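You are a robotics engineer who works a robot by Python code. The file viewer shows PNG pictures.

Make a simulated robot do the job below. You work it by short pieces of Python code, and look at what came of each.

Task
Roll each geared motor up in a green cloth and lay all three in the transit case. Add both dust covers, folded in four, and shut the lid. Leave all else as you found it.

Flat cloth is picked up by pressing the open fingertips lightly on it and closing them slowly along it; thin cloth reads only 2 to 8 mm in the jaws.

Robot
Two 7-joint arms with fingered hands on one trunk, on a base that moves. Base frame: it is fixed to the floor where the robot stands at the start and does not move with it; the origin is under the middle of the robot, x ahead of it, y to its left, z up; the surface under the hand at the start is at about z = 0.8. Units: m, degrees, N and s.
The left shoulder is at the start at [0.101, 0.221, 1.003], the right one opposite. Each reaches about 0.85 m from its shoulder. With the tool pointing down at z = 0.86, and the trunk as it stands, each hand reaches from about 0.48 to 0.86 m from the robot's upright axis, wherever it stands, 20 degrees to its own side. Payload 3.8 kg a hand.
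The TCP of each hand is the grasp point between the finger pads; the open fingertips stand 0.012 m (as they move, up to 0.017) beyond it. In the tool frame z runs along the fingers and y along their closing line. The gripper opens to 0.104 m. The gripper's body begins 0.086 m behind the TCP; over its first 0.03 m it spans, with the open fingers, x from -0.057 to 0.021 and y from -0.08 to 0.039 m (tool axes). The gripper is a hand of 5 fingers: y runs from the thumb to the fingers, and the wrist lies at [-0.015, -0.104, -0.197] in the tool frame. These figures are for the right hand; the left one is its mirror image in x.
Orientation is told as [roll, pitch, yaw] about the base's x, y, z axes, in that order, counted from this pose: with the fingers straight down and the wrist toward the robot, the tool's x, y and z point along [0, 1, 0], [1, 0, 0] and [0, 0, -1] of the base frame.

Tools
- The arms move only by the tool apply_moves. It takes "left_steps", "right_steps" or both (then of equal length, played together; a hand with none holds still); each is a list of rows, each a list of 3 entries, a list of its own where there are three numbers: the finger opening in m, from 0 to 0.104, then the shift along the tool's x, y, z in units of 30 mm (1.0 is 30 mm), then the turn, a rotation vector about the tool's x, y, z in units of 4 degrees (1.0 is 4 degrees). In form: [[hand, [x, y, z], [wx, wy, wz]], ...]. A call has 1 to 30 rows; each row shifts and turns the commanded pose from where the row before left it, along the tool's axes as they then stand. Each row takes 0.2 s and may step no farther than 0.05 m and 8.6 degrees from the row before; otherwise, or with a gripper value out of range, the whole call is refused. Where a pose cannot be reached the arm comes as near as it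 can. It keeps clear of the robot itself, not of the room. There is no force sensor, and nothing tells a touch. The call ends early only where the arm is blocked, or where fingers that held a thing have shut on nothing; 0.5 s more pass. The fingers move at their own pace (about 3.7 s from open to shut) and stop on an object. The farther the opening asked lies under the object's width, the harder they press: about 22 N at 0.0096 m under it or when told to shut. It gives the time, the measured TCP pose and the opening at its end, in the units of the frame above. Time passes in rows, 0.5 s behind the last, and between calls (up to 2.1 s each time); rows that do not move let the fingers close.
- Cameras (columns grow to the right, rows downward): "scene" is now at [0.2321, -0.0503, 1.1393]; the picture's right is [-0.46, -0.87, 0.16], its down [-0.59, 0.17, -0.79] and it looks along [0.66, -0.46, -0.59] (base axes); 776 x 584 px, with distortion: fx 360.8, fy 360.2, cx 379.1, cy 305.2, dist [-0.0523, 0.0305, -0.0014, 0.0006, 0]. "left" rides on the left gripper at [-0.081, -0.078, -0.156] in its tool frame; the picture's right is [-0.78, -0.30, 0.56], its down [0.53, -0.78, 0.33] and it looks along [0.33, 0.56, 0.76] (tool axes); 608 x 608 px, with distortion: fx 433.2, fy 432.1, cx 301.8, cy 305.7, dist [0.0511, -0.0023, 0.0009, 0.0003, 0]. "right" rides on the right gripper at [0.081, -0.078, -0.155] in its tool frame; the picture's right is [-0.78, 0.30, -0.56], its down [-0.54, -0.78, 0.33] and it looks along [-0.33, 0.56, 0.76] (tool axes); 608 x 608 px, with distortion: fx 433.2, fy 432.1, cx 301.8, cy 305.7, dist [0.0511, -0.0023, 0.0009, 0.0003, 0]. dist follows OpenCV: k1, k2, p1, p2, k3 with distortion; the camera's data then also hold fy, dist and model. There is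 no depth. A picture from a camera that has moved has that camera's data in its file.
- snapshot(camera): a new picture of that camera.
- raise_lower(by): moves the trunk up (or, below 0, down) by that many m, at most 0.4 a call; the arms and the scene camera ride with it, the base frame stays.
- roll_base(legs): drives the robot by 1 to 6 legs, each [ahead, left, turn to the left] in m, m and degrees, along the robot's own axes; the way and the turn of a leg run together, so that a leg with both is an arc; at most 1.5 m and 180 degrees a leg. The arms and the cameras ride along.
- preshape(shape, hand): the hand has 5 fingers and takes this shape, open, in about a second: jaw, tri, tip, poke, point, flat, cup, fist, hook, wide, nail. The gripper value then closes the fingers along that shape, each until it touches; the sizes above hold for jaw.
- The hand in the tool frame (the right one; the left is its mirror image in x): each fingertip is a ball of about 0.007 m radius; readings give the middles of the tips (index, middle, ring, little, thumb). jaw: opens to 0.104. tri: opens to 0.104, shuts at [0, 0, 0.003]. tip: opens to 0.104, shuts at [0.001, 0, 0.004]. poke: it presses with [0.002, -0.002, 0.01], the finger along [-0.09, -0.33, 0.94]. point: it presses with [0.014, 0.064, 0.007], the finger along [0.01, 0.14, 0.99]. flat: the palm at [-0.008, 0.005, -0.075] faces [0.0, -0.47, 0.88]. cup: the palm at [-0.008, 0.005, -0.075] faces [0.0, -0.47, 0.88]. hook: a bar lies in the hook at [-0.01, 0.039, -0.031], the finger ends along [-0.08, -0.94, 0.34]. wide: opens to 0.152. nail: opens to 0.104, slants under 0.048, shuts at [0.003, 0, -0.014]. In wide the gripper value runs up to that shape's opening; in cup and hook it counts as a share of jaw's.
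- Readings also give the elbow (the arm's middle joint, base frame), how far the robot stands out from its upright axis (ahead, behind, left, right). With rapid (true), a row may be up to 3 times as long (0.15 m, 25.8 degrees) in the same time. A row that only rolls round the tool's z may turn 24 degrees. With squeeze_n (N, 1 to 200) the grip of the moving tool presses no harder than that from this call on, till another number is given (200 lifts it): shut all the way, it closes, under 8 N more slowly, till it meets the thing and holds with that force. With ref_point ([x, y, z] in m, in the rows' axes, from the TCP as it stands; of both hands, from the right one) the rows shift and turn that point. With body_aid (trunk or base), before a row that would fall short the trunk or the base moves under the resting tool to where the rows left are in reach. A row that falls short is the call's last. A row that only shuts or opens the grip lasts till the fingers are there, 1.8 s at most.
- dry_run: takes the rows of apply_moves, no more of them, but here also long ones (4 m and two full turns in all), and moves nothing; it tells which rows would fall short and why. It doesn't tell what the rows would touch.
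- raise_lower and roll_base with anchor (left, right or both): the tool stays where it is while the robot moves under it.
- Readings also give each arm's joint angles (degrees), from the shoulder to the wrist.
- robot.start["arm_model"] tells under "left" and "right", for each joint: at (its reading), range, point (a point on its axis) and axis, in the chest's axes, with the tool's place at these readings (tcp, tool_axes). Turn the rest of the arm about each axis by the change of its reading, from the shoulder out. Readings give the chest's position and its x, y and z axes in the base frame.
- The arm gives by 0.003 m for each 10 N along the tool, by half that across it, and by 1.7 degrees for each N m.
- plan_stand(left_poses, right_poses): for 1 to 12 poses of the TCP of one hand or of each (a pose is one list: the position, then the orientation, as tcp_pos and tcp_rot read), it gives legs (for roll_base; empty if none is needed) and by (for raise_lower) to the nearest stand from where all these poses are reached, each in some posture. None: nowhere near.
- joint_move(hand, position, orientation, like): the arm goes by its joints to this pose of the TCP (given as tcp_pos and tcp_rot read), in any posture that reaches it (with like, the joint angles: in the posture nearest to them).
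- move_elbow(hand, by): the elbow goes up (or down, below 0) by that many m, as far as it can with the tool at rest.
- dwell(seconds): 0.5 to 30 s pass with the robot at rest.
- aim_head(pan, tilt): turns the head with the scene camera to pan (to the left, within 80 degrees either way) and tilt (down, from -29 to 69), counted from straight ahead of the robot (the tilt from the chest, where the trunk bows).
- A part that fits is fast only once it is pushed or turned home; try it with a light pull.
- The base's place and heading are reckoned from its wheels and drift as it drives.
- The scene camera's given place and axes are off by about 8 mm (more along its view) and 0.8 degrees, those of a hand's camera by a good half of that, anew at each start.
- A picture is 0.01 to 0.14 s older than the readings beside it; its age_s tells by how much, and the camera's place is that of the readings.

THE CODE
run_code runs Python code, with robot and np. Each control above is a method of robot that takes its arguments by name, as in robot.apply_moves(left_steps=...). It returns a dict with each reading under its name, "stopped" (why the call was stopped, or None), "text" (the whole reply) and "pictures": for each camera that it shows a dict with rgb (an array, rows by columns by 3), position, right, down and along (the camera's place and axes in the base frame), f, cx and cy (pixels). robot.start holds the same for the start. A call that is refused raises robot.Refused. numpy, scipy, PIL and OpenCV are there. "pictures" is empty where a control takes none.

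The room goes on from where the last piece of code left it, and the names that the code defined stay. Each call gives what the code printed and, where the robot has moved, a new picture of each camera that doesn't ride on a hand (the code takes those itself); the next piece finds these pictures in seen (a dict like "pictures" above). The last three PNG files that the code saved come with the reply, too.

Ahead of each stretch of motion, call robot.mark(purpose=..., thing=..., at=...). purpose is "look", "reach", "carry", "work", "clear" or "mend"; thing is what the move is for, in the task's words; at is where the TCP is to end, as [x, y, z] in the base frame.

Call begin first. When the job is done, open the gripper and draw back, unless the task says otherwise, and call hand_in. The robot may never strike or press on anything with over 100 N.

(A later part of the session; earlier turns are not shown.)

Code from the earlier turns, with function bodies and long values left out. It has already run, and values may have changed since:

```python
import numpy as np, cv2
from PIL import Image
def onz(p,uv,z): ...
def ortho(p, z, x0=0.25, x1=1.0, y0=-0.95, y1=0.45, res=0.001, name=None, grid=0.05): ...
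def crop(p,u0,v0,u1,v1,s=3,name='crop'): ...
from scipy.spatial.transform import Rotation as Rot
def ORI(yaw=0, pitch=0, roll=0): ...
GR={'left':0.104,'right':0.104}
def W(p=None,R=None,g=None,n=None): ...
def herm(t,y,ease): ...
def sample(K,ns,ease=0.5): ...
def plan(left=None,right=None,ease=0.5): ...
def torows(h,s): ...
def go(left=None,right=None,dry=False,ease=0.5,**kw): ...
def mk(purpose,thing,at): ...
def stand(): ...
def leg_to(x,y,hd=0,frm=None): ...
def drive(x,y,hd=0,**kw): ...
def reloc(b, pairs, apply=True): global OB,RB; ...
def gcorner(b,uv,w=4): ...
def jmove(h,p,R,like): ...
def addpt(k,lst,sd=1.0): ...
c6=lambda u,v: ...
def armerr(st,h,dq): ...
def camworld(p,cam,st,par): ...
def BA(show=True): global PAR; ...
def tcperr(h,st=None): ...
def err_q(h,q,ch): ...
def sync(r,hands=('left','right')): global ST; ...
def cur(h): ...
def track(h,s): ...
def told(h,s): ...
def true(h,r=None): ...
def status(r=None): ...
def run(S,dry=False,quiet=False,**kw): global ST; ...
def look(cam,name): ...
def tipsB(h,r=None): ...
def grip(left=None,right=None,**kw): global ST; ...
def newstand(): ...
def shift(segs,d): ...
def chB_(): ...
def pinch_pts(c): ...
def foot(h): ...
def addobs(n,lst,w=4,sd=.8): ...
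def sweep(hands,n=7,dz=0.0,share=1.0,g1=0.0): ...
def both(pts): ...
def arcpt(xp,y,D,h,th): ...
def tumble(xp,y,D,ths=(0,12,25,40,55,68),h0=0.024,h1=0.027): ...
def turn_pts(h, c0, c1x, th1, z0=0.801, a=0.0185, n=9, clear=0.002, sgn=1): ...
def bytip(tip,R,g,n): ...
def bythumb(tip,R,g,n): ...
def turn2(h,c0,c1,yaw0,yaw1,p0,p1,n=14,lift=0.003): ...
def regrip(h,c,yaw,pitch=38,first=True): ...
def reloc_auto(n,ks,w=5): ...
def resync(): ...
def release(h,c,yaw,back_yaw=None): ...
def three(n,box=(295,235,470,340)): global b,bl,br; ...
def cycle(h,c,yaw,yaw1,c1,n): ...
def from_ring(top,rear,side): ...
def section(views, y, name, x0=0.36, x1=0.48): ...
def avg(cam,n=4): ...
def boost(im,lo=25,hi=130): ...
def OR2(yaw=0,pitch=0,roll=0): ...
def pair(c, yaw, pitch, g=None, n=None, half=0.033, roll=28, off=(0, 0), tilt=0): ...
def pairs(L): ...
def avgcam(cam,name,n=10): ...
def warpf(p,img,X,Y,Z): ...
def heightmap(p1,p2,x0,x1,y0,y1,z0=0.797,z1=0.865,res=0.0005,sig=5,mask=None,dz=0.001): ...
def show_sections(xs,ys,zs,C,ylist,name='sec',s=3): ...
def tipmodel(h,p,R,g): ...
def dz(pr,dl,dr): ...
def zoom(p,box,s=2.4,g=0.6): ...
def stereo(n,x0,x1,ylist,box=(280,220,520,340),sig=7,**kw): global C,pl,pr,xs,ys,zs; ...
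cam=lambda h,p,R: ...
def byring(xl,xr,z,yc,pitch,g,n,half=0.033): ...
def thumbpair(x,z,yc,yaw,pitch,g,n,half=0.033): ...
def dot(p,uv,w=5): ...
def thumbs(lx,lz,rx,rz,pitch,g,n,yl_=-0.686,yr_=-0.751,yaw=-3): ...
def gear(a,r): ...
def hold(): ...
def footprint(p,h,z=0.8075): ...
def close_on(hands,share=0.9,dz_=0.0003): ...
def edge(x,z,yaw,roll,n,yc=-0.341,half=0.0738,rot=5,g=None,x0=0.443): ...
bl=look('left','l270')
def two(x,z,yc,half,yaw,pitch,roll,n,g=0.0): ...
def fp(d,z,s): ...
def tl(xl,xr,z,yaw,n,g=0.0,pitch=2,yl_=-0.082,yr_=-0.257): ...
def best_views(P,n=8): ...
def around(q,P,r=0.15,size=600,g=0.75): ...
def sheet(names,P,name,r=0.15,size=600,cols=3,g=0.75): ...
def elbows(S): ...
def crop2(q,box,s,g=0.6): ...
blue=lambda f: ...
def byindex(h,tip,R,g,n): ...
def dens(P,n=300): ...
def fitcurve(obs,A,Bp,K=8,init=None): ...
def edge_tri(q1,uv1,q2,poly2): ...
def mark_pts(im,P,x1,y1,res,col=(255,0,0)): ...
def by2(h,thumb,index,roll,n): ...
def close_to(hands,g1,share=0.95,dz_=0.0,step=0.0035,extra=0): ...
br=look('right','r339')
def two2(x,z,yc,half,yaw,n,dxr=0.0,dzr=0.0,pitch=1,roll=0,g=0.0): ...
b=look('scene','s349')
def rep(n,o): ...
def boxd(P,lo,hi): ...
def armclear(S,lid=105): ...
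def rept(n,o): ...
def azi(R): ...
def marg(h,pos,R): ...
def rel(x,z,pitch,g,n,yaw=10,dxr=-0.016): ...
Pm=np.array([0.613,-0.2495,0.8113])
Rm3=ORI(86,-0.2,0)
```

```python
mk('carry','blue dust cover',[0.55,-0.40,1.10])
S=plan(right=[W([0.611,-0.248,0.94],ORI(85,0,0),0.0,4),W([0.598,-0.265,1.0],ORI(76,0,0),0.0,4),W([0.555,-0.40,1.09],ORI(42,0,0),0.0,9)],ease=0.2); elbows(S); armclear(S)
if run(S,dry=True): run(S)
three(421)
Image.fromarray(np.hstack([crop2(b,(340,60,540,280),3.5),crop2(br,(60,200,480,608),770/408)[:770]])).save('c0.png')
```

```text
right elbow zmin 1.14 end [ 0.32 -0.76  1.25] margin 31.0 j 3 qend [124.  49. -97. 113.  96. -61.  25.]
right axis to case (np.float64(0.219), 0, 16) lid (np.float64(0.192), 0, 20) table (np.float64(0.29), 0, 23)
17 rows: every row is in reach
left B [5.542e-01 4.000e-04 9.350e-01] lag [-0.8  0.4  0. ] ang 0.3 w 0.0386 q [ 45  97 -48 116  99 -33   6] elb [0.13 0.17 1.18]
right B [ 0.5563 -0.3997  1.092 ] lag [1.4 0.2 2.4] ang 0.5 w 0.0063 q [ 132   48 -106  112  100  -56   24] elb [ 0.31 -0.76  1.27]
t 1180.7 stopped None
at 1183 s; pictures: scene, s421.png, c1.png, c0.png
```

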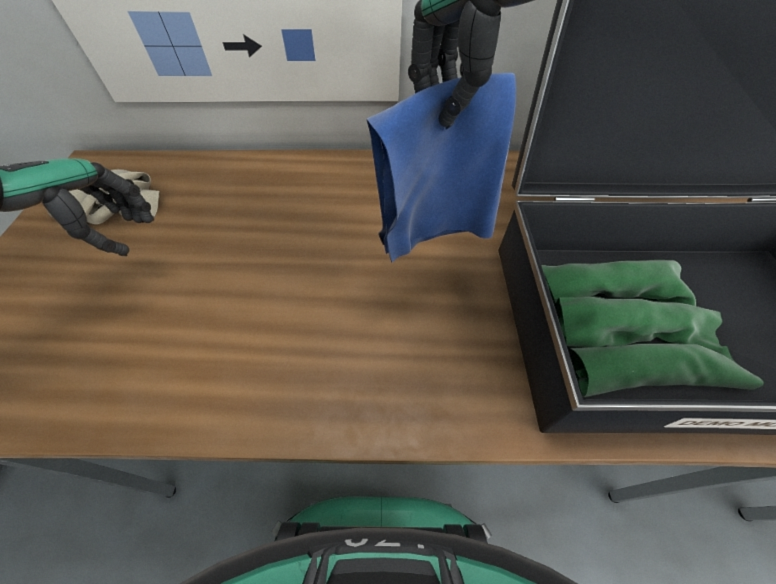

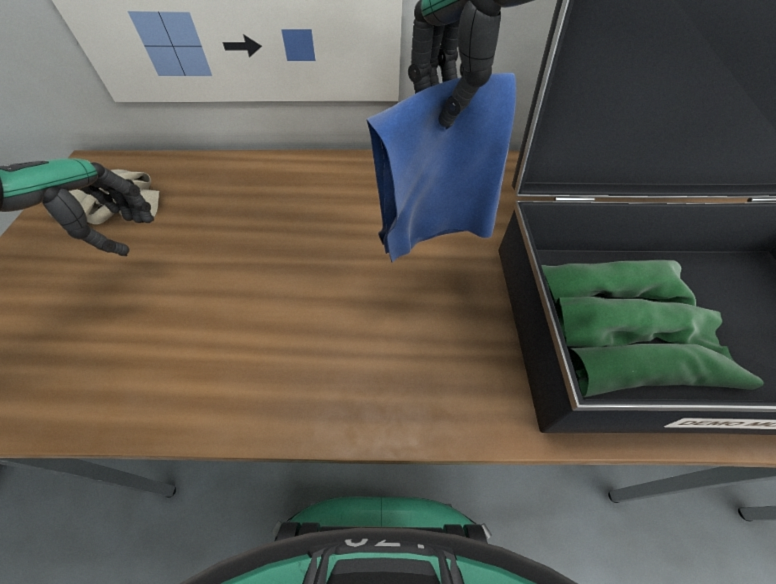

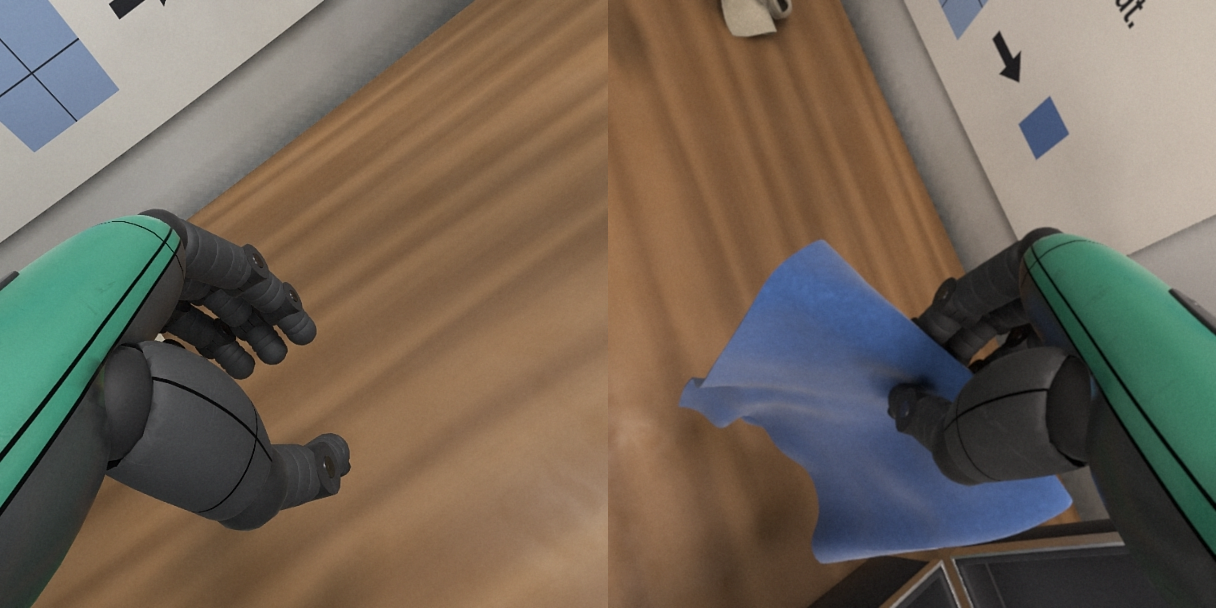

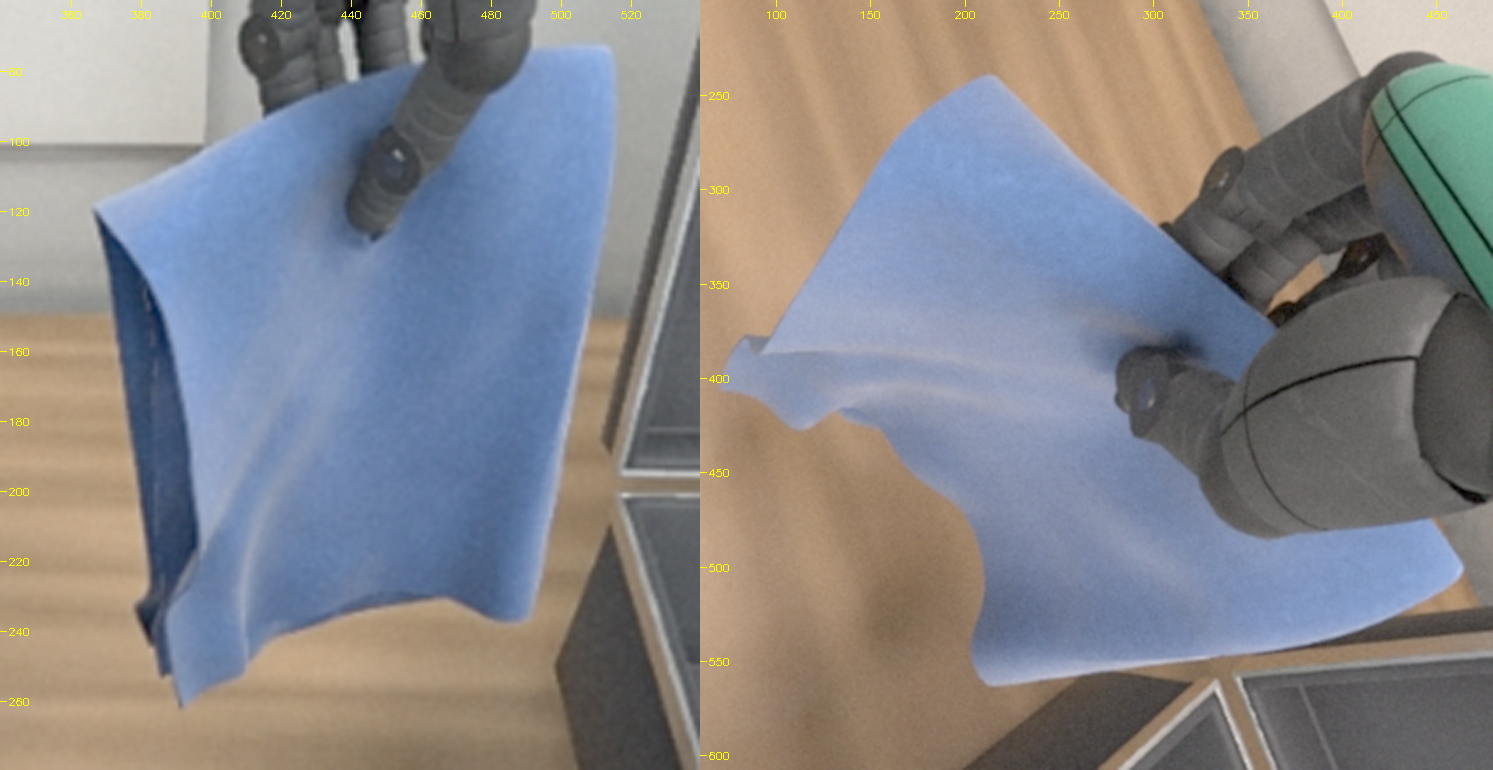

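```python
P0,R0=true('right')
rept('top left',[(b,(367,119)),(br,(213,240))])
rept('top right',[(b,(513,73)),(br,(463,501))])
rept('bottom right',[(b,(490,237)),(br,(212,562))])
rept('bottom left',[(b,(392,262)),(br,(72,405))])
```

```text
top left [ 0.5434 -0.3248  1.094 ] tool [ 0.064  0.04  -0.002] 1.1
top right [ 0.5979 -0.4686  1.1122] tool [-0.079 -0.015 -0.02 ] 0.4
bottom right [ 0.5511 -0.4828  0.9313] tool [-0.058 -0.061  0.16 ] 0.4
bottom left [ 0.5031 -0.3528  0.9344] tool [ 0.07  -0.01   0.158] 0.3
at 1183 s; pictures: none, as the robot has not moved
```

```python
def ORL(p,yaw=21): return Rot.from_euler('y',-p,degrees=True).as_matrix()@ORI(yaw,0,0)
mk('carry','blue dust cover',[0.525,-0.932,0.834])
r=robot.aim_head(pan=-42,tilt=48); sync(r)
S=plan(right=[W([0.53,-0.52,1.115],ORI(32,0,0),0.0,5),W([0.48,-0.74,1.12],ORI(24,0,0),0.0,8),W([0.425,-0.905,1.09],ORI(21,0,0),0.0,7),W([0.402,-0.932,0.99],ORI(21,0,0),0.0,7)],ease=0.2); elbows(S); armclear(S)
if run(S,dry=True): run(S)
three(422)
Image.fromarray(np.hstack([crop2(b,(430,90,620,280),4),crop2(br,(40,200,480,608),760/408)[:760]])).save('c0.png')
```

```text
right elbow zmin 1.1 end [ 0.03 -0.83  1.1 ] margin 23.0 j 3 qend [125. 118. -99.  96. 104. -79. -42.]
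right axis to case (np.float64(0.276), 26, 21) lid (np.float64(0.279), 0, 23) table (np.float64(0.364), 26, 18)
27 rows: every row is in reach
left B [5.542e-01 2.000e-04 9.351e-01] lag [ 0.  -0.1  0.1] ang 0.0 w 0.0386 q [ 45  97 -48 116  99 -33   6] elb [0.13 0.17 1.18]
right B [ 0.4028 -0.9341  0.9927] lag [ 1.3 -1.1  2.1] ang 0.5 w 0.0063 q [ 142  119 -107   94   96  -87  -42] elb [ 0.05 -0.83  1.07]
t 1191.0 stopped None
at 1193 s; pictures: scene, s422.png, c1.png, c0.png
```

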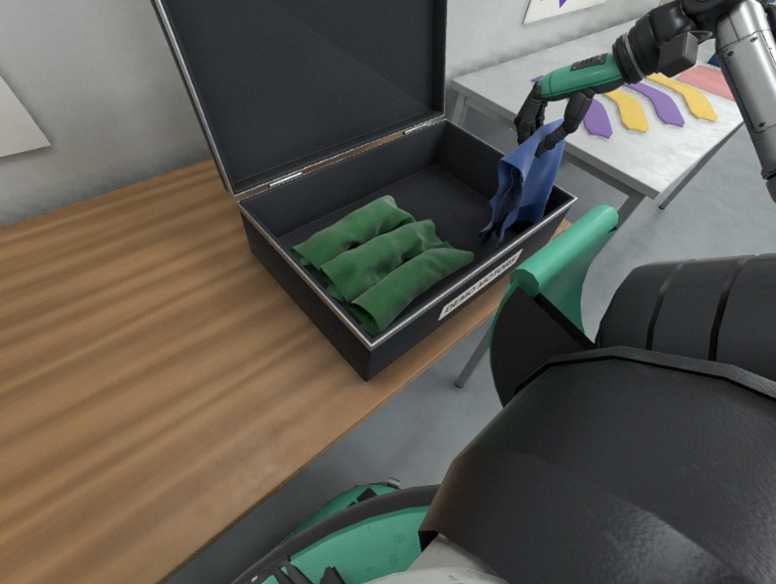

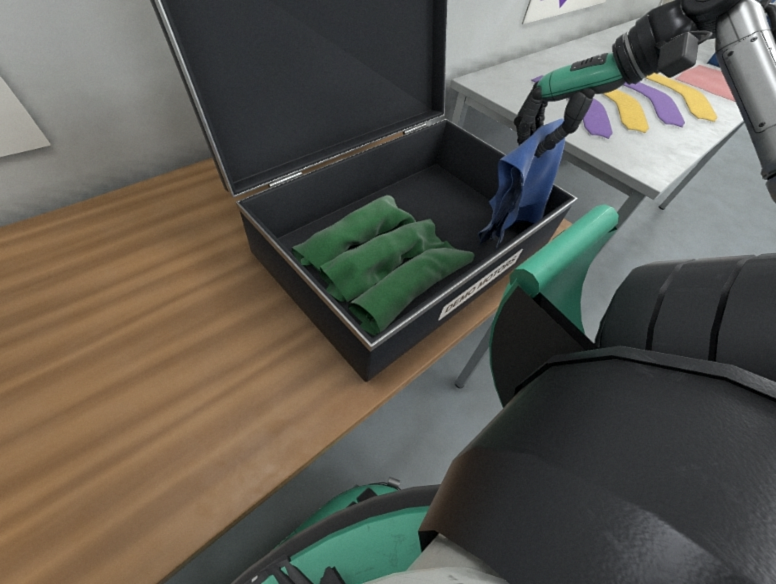

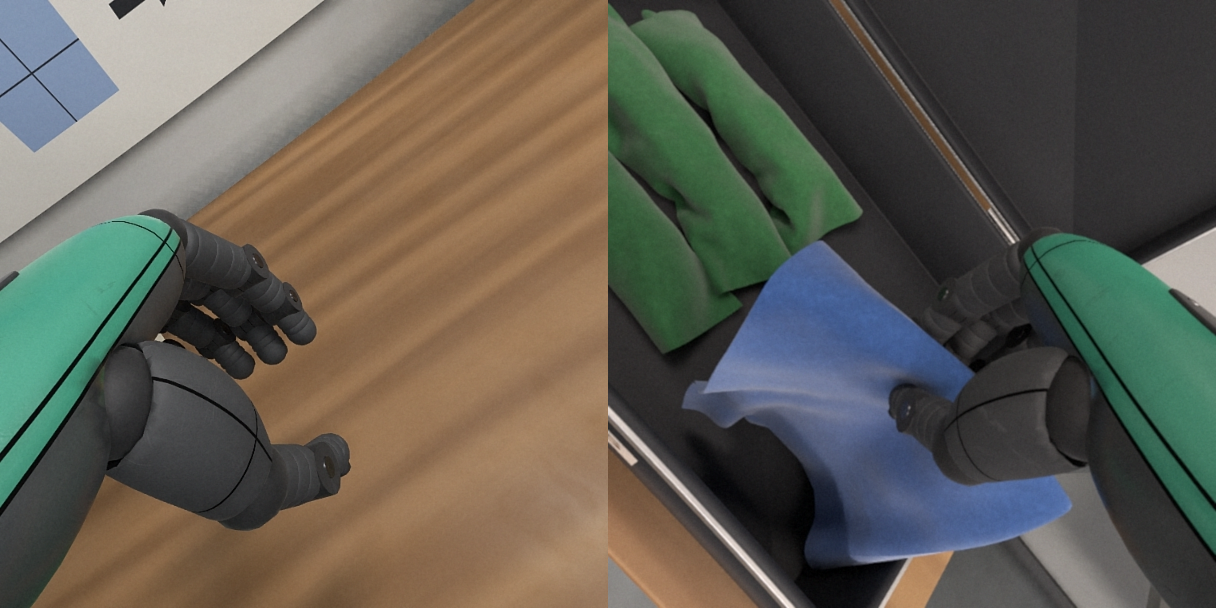

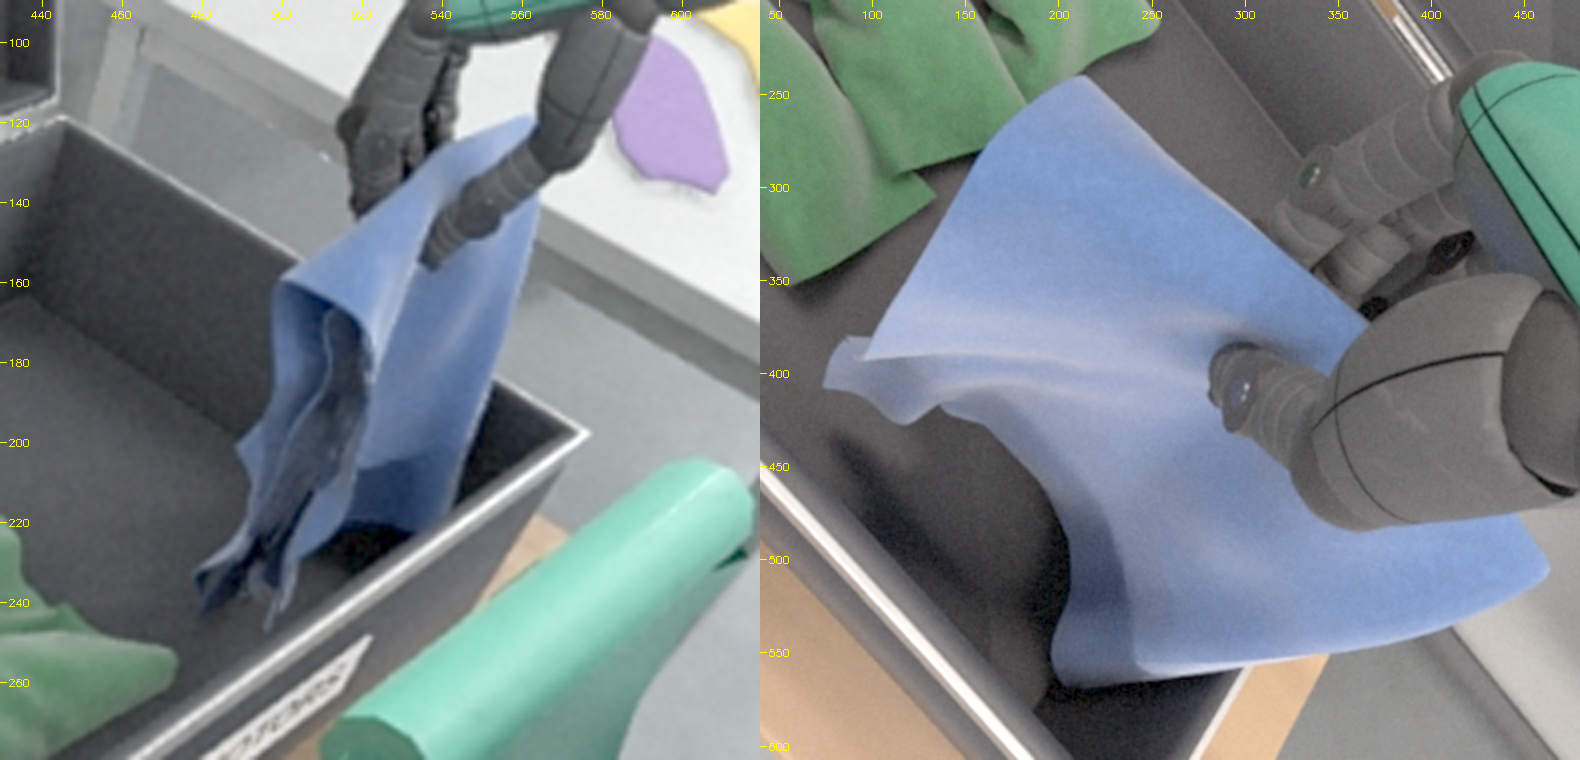

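```python
for n,uv in (('far corner a',(480,243)),('far corner b',(479,233)),('near corner',(497,247)),('far right',(489,200)),('near right',(537,221))):
    print(n,[onz(b,uv,z).round(3).tolist() for z in (0.825,0.84,0.855)])
print(true('right')[0])
```

```text
far corner a [[0.404, -0.88, 0.825], [0.397, -0.864, 0.84], [0.39, -0.847, 0.855]]
far corner b [[0.423, -0.899, 0.825], [0.415, -0.883, 0.84], [0.408, -0.866, 0.855]]
near corner [[0.378, -0.898, 0.825], [0.372, -0.882, 0.84], [0.366, -0.865, 0.855]]
far right [[0.475, -0.996, 0.825], [0.466, -0.976, 0.84], [0.456, -0.956, 0.855]]
near right [[0.375, -1.027, 0.825], [0.369, -1.006, 0.84], [0.363, -0.985, 0.855]]
[ 0.40276224 -0.93408228  0.99271081]
at 1193 s; pictures: none, as the robot has not moved
```

```python
yy=-0.931
S=plan(right=[W([0.374,yy,0.984],ORL(-12),0.0,4),W([0.382,yy,0.966],ORL(-15),0.0,3),W([0.43,yy,0.954],ORL(-19),0.0,4),W([0.48,yy,0.927],ORL(-23,19),0.0,4)],ease=0.3); elbows(S); armclear(S)
if run(S,dry=True): run(S)
three(423)
Image.fromarray(np.hstack([crop2(b,(420,100,600,280),4),crop2(br,(0,200,480,608),720/408)[:720]])).save('c0.png')
```

```text
right elbow zmin 1.07 end [ 0.17 -0.85  1.16] margin 22.0 j 5 qend [ 118.   88. -113.   71.  106.  -80.  -35.]
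right axis to case (np.float64(0.24), 14, 23) lid (np.float64(0.246), 14, 23) table (np.float64(0.345), 14, 23)
15 rows: every row is in reach
left B [ 0.5546 -0.      0.9347] lag [ 0.4 -0.3 -0.3] ang 0.1 w 0.0386 q [ 45  97 -48 116  99 -33   6] elb [0.13 0.17 1.18]
right B [ 0.4812 -0.9326  0.929 ] lag [ 1.2 -1.4  1.8] ang 0.4 w 0.0063 q [ 128   88 -123   70  107  -80  -37] elb [ 0.17 -0.85  1.16]
t 1196.3 stopped None
at 1196 s; pictures: scene, s423.png, c1.png, c0.png
```

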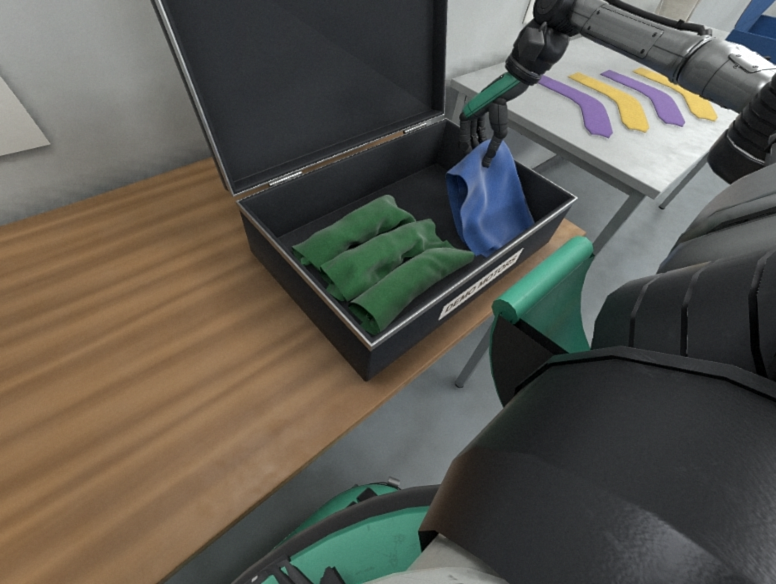

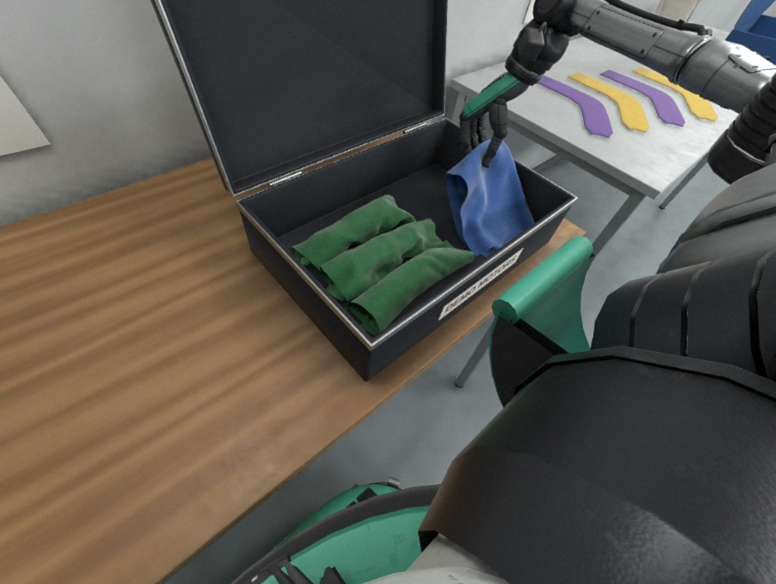

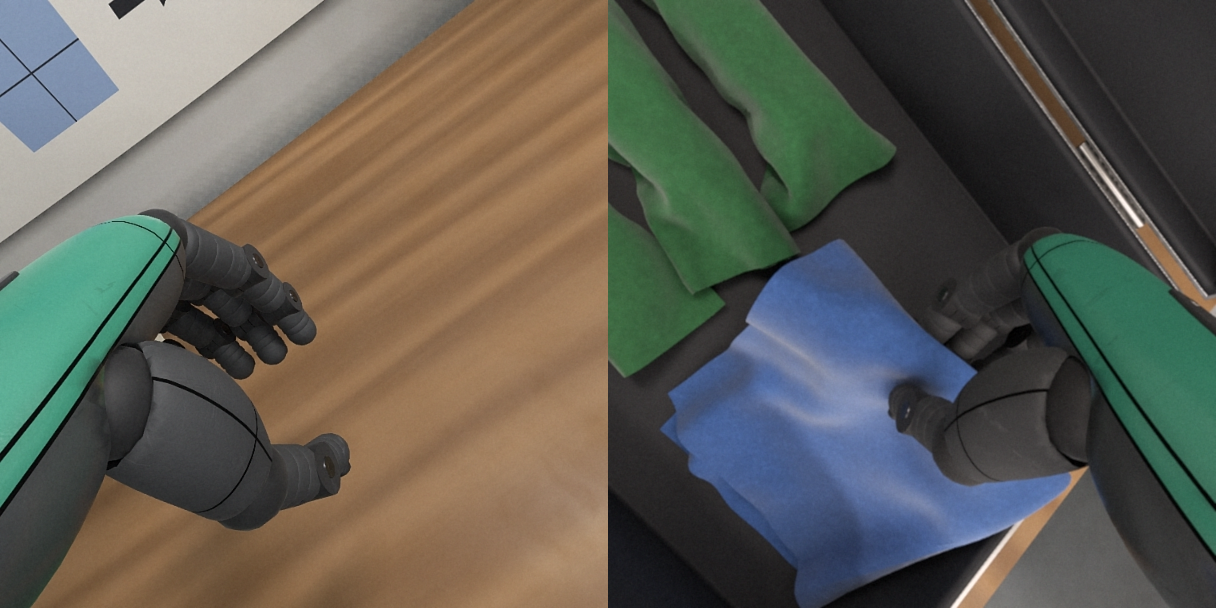

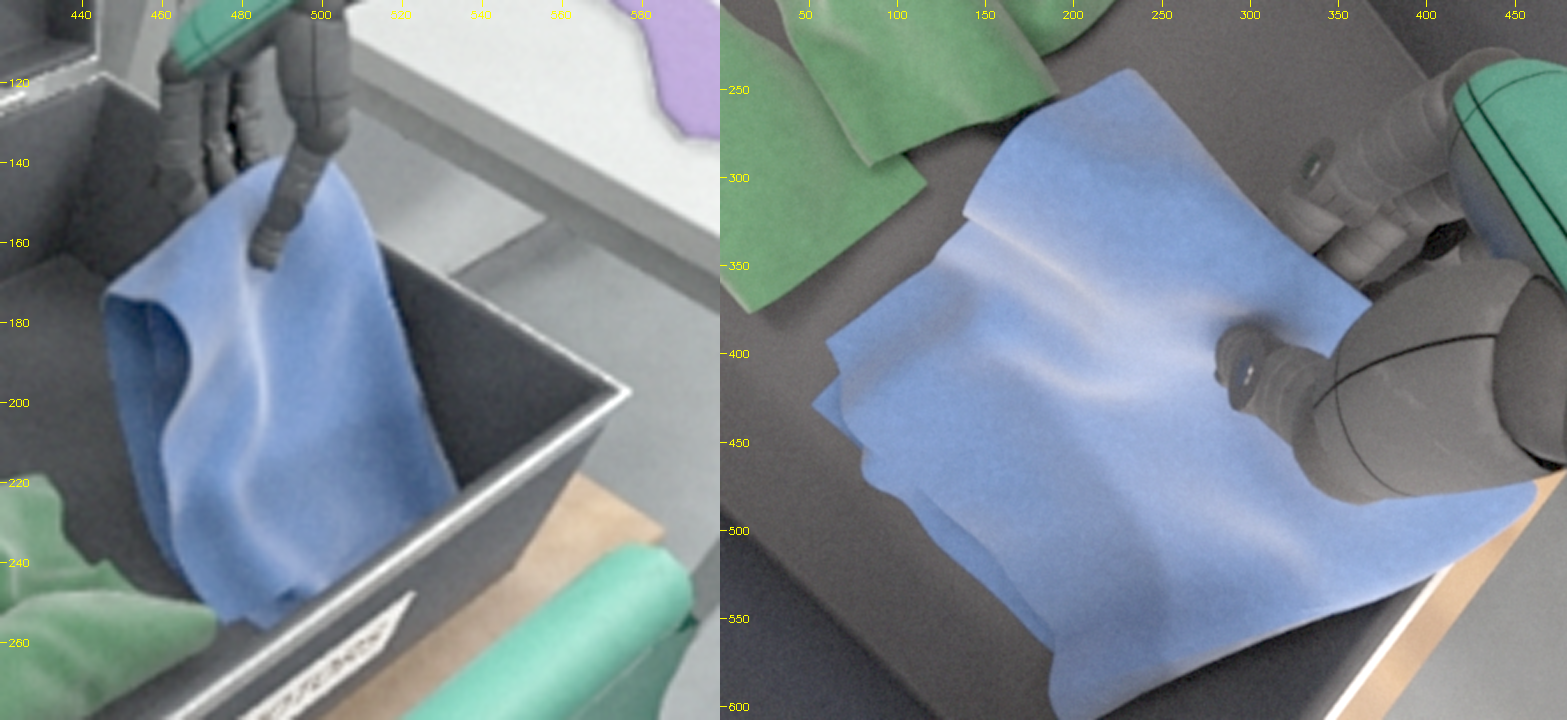

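```python
S=plan(right=[W([0.52,yy,0.885],ORL(-25,18),0.0,4),W([0.542,yy,0.85],ORL(-26,17),0.0,3),W([0.548,yy,0.829],ORL(-26,17),0.0,3)],ease=0.3); elbows(S); armclear(S)
if run(S,dry=True): run(S)
three(424)
Image.fromarray(np.hstack([crop2(b,(400,100,580,280),4),crop2(br,(0,200,480,608),720/408)[:720]])).save('c0.png')
print(tipsB('right').round(4))
```

```text
right elbow zmin 1.14 end [ 0.27 -0.82  1.14] margin 25.0 j 2 qend [  95.   65. -113.   42.  122.  -69.  -45.]
right axis to case (np.float64(0.143), 9, 23) lid (np.float64(0.146), 9, 23) table (np.float64(0.248), 9, 23)
10 rows: every row is in reach
left B [5.545e-01 1.000e-04 9.348e-01] lag [ 0.2 -0.3 -0.2] ang 0.0 w 0.0386 q [ 45  97 -48 116  99 -33   6] elb [0.13 0.17 1.18]
right B [ 0.5494 -0.9318  0.8307] lag [ 1.5 -0.9  1.9] ang 0.2 w 0.0063 q [ 100   64 -122   40  129  -68  -47] elb [ 0.28 -0.81  1.14]
t 1198.7 stopped None
[[ 0.5562 -0.9231  0.8228]
 [ 0.5598 -0.9399  0.8203]
 [ 0.5623 -0.9551  0.8242]
 [ 0.5731 -0.9693  0.8329]
 [ 0.5457 -0.932   0.831 ]]
at 1201 s; pictures: scene, s424.png, c1.png, c0.png
```

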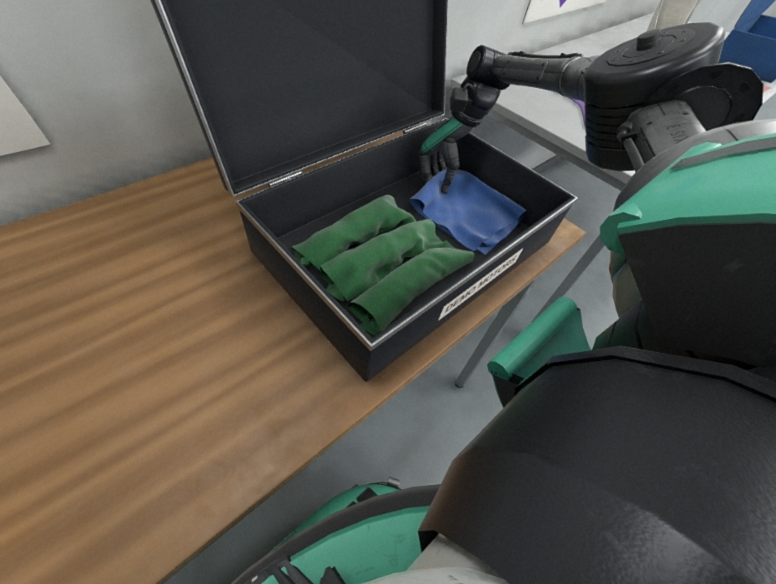

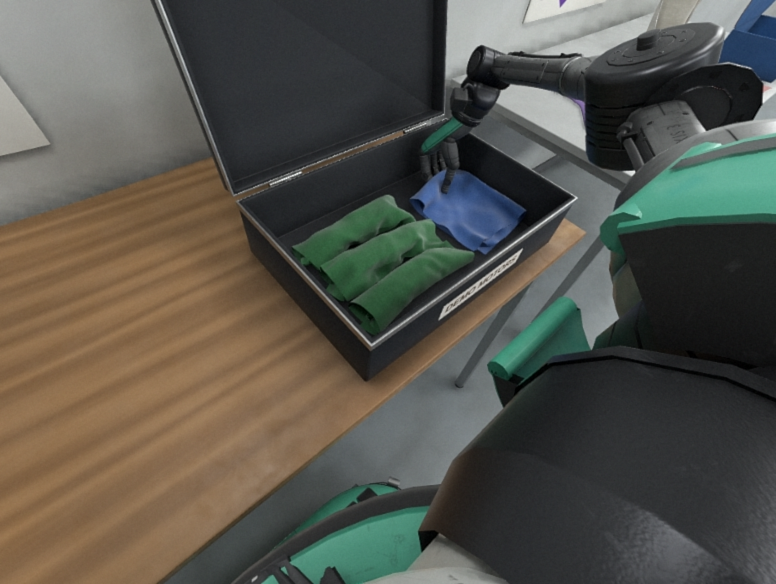

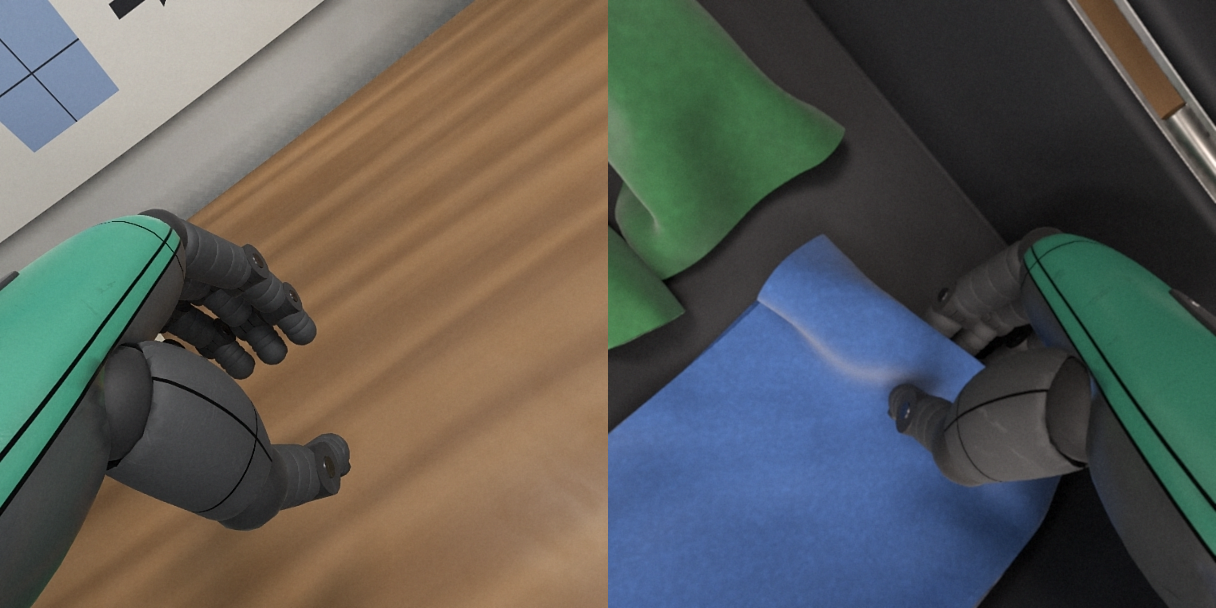

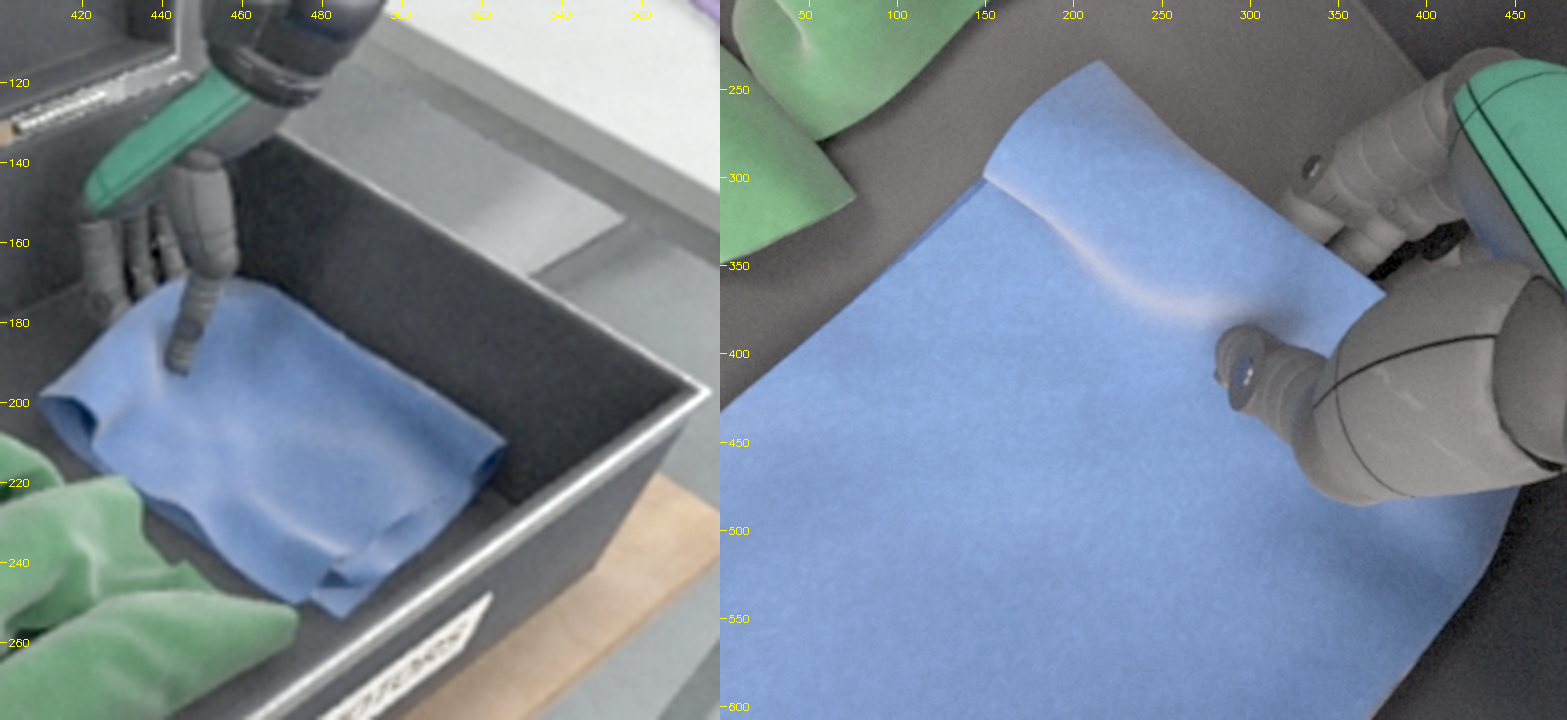

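```python
b=look('scene','s425'); br=look('right','r425')
status(); print(tipsB('right').round(4)); print(cur('right'),GR)
Image.fromarray(b['rgb']).resize((1164,876)).save('c0.png'); Image.fromarray(br['rgb']).resize((912,912)).save('c1.png')
```

```text
left B [5.545e-01 1.000e-04 9.348e-01] lag [ 0.2 -0.3 -0.2] ang 0.0 w 0.0386 q [ 45  97 -48 116  99 -33   6] elb [0.13 0.17 1.18]
right B [ 0.5494 -0.9318  0.8307] lag [ 1.5 -0.9  1.9] ang 0.2 w 0.0063 q [ 100   64 -122   40  129  -68  -47] elb [ 0.28 -0.81  1.14]
t 1198.7 stopped None
[[ 0.5562 -0.9231  0.8228]
 [ 0.5598 -0.9399  0.8203]
 [ 0.5623 -0.9551  0.8242]
 [ 0.5731 -0.9693  0.8329]
 [ 0.5457 -0.932   0.831 ]]
(array([ 0.548, -0.931,  0.829]), array([[-2.62781948e-01,  8.59521021e-01, -4.38371147e-01],
       [ 9.56304756e-01,  2.92371705e-01, -3.41263164e-17],
       [ 1.28167319e-01, -4.19216413e-01, -8.98794046e-01]])) {'left': np.float64(0.04), 'right': np.float64(0.0)}
at 1203 s; pictures: r425.png, c0.png, c1.png
```

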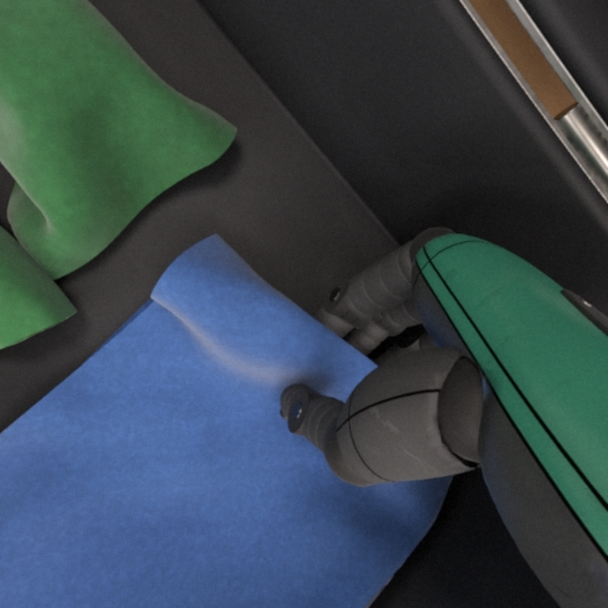

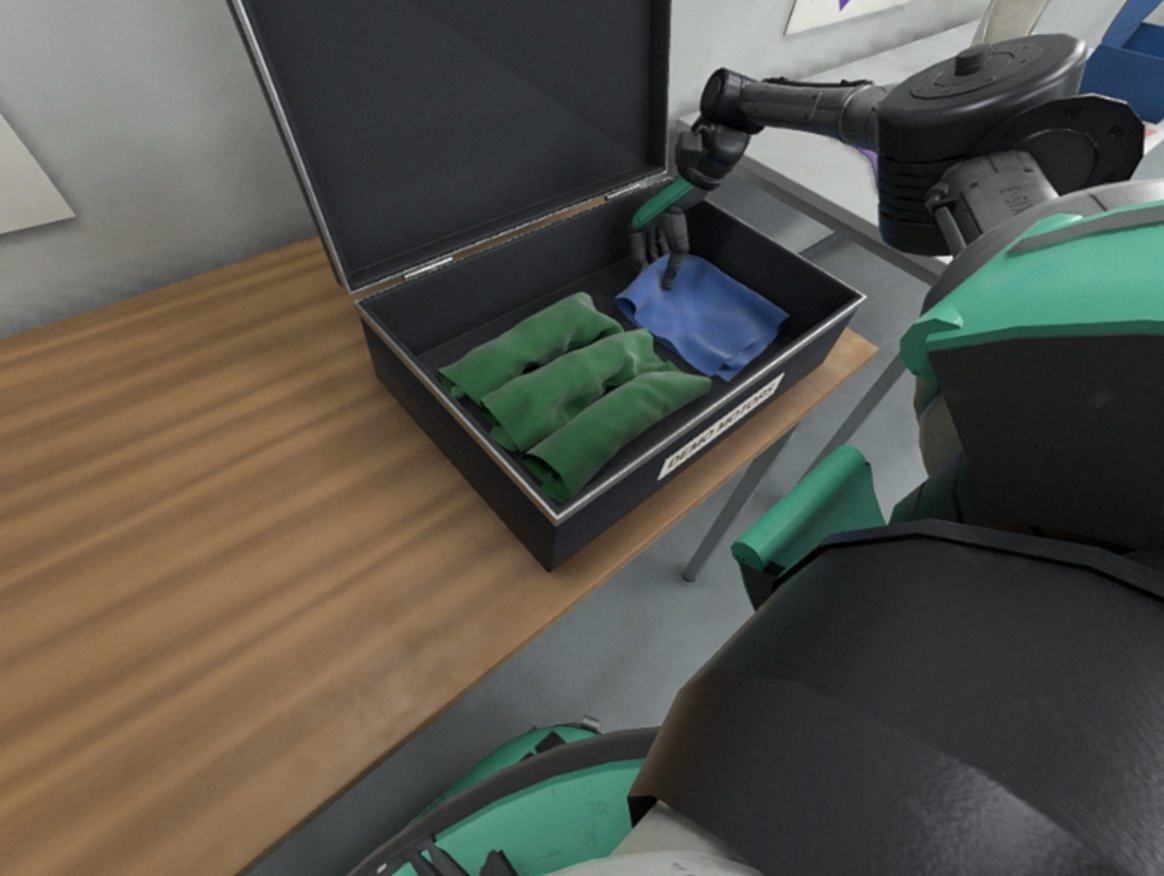

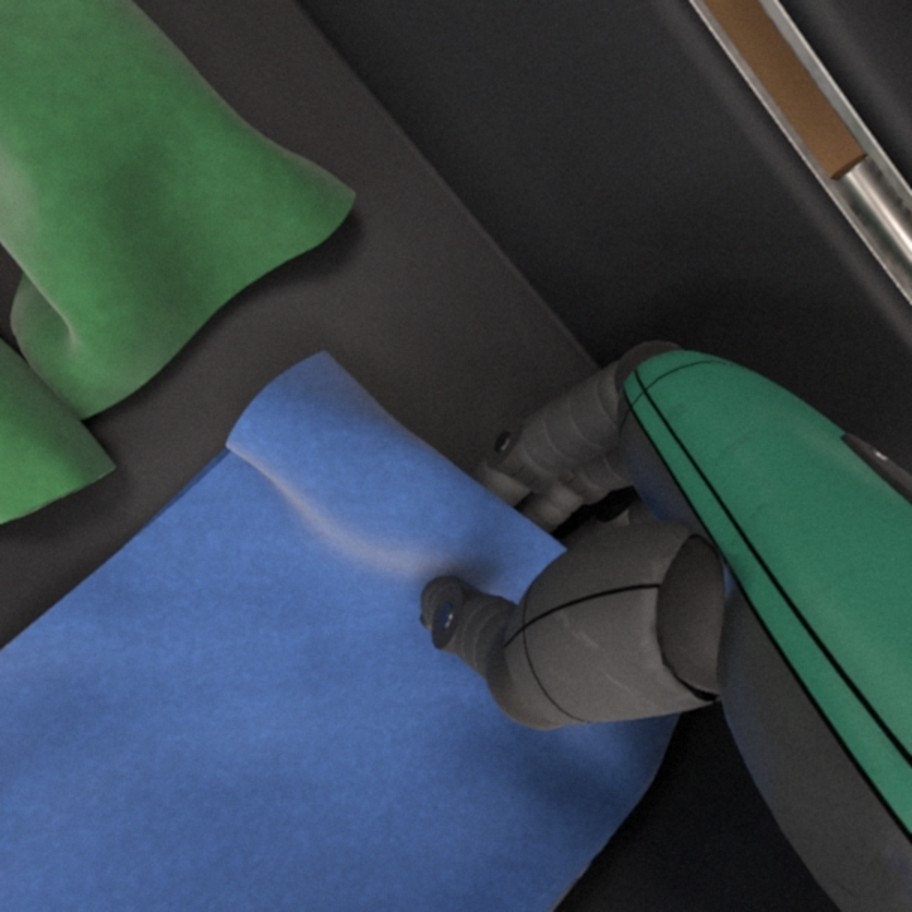

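```python
Ws=[W([0.552,-0.931,0.831],ORL(-23,15),0.018,4),W([0.564,-0.930,0.833],ORL(-13,9),0.052,7)]
for w in Ws: print(tipmodel('right',w['p'],w['R'],w['g']).round(3).tolist())
S=plan(right=Ws); armclear(S); print(run(S,dry=True))
mk('clear','blue dust cover',[0.564,-0.930,0.833])
run(S)
b=look('scene','s426'); br=look('right','r426'); print(tipsB('right').round(4))
crop(b,380,120,560,280,6,'c0'); Image.fromarray(br['rgb']).resize((912,912)).save('c1.png')
```

```text
[[0.563, -0.921, 0.822], [0.567, -0.937, 0.82], [0.573, -0.954, 0.822], [0.583, -0.968, 0.831], [0.536, -0.935, 0.835]]
[[0.594, -0.919, 0.822], [0.597, -0.936, 0.821], [0.6, -0.952, 0.825], [0.607, -0.967, 0.835], [0.531, -0.935, 0.838]]
right axis to case (np.float64(0.143), 10, 23) lid (np.float64(0.148), 0, 23) table (np.float64(0.248), 10, 23)
11 rows: every row is in reach
True
left B [0.5543 0.     0.9349] lag [ 0.  -0.3 -0.1] ang 0.1 w 0.0386 q [ 45  97 -48 116  99 -33   6] elb [0.13 0.17 1.18]
right B [ 0.5655 -0.931   0.8348] lag [ 1.5 -1.   2.1] ang 0.4 w 0.0482 q [ 105   76 -121   60  120  -51  -36] elb [ 0.22 -0.84  1.15]
t 1205.2 stopped None
[[ 0.5944 -0.9195  0.824 ]
 [ 0.5985 -0.9376  0.8232]
 [ 0.6016 -0.953   0.8268]
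 [ 0.6081 -0.9665  0.8377]
 [ 0.5331 -0.9365  0.8392]]
at 1205 s; pictures: scene, r426.png, c0.png, c1.png
```

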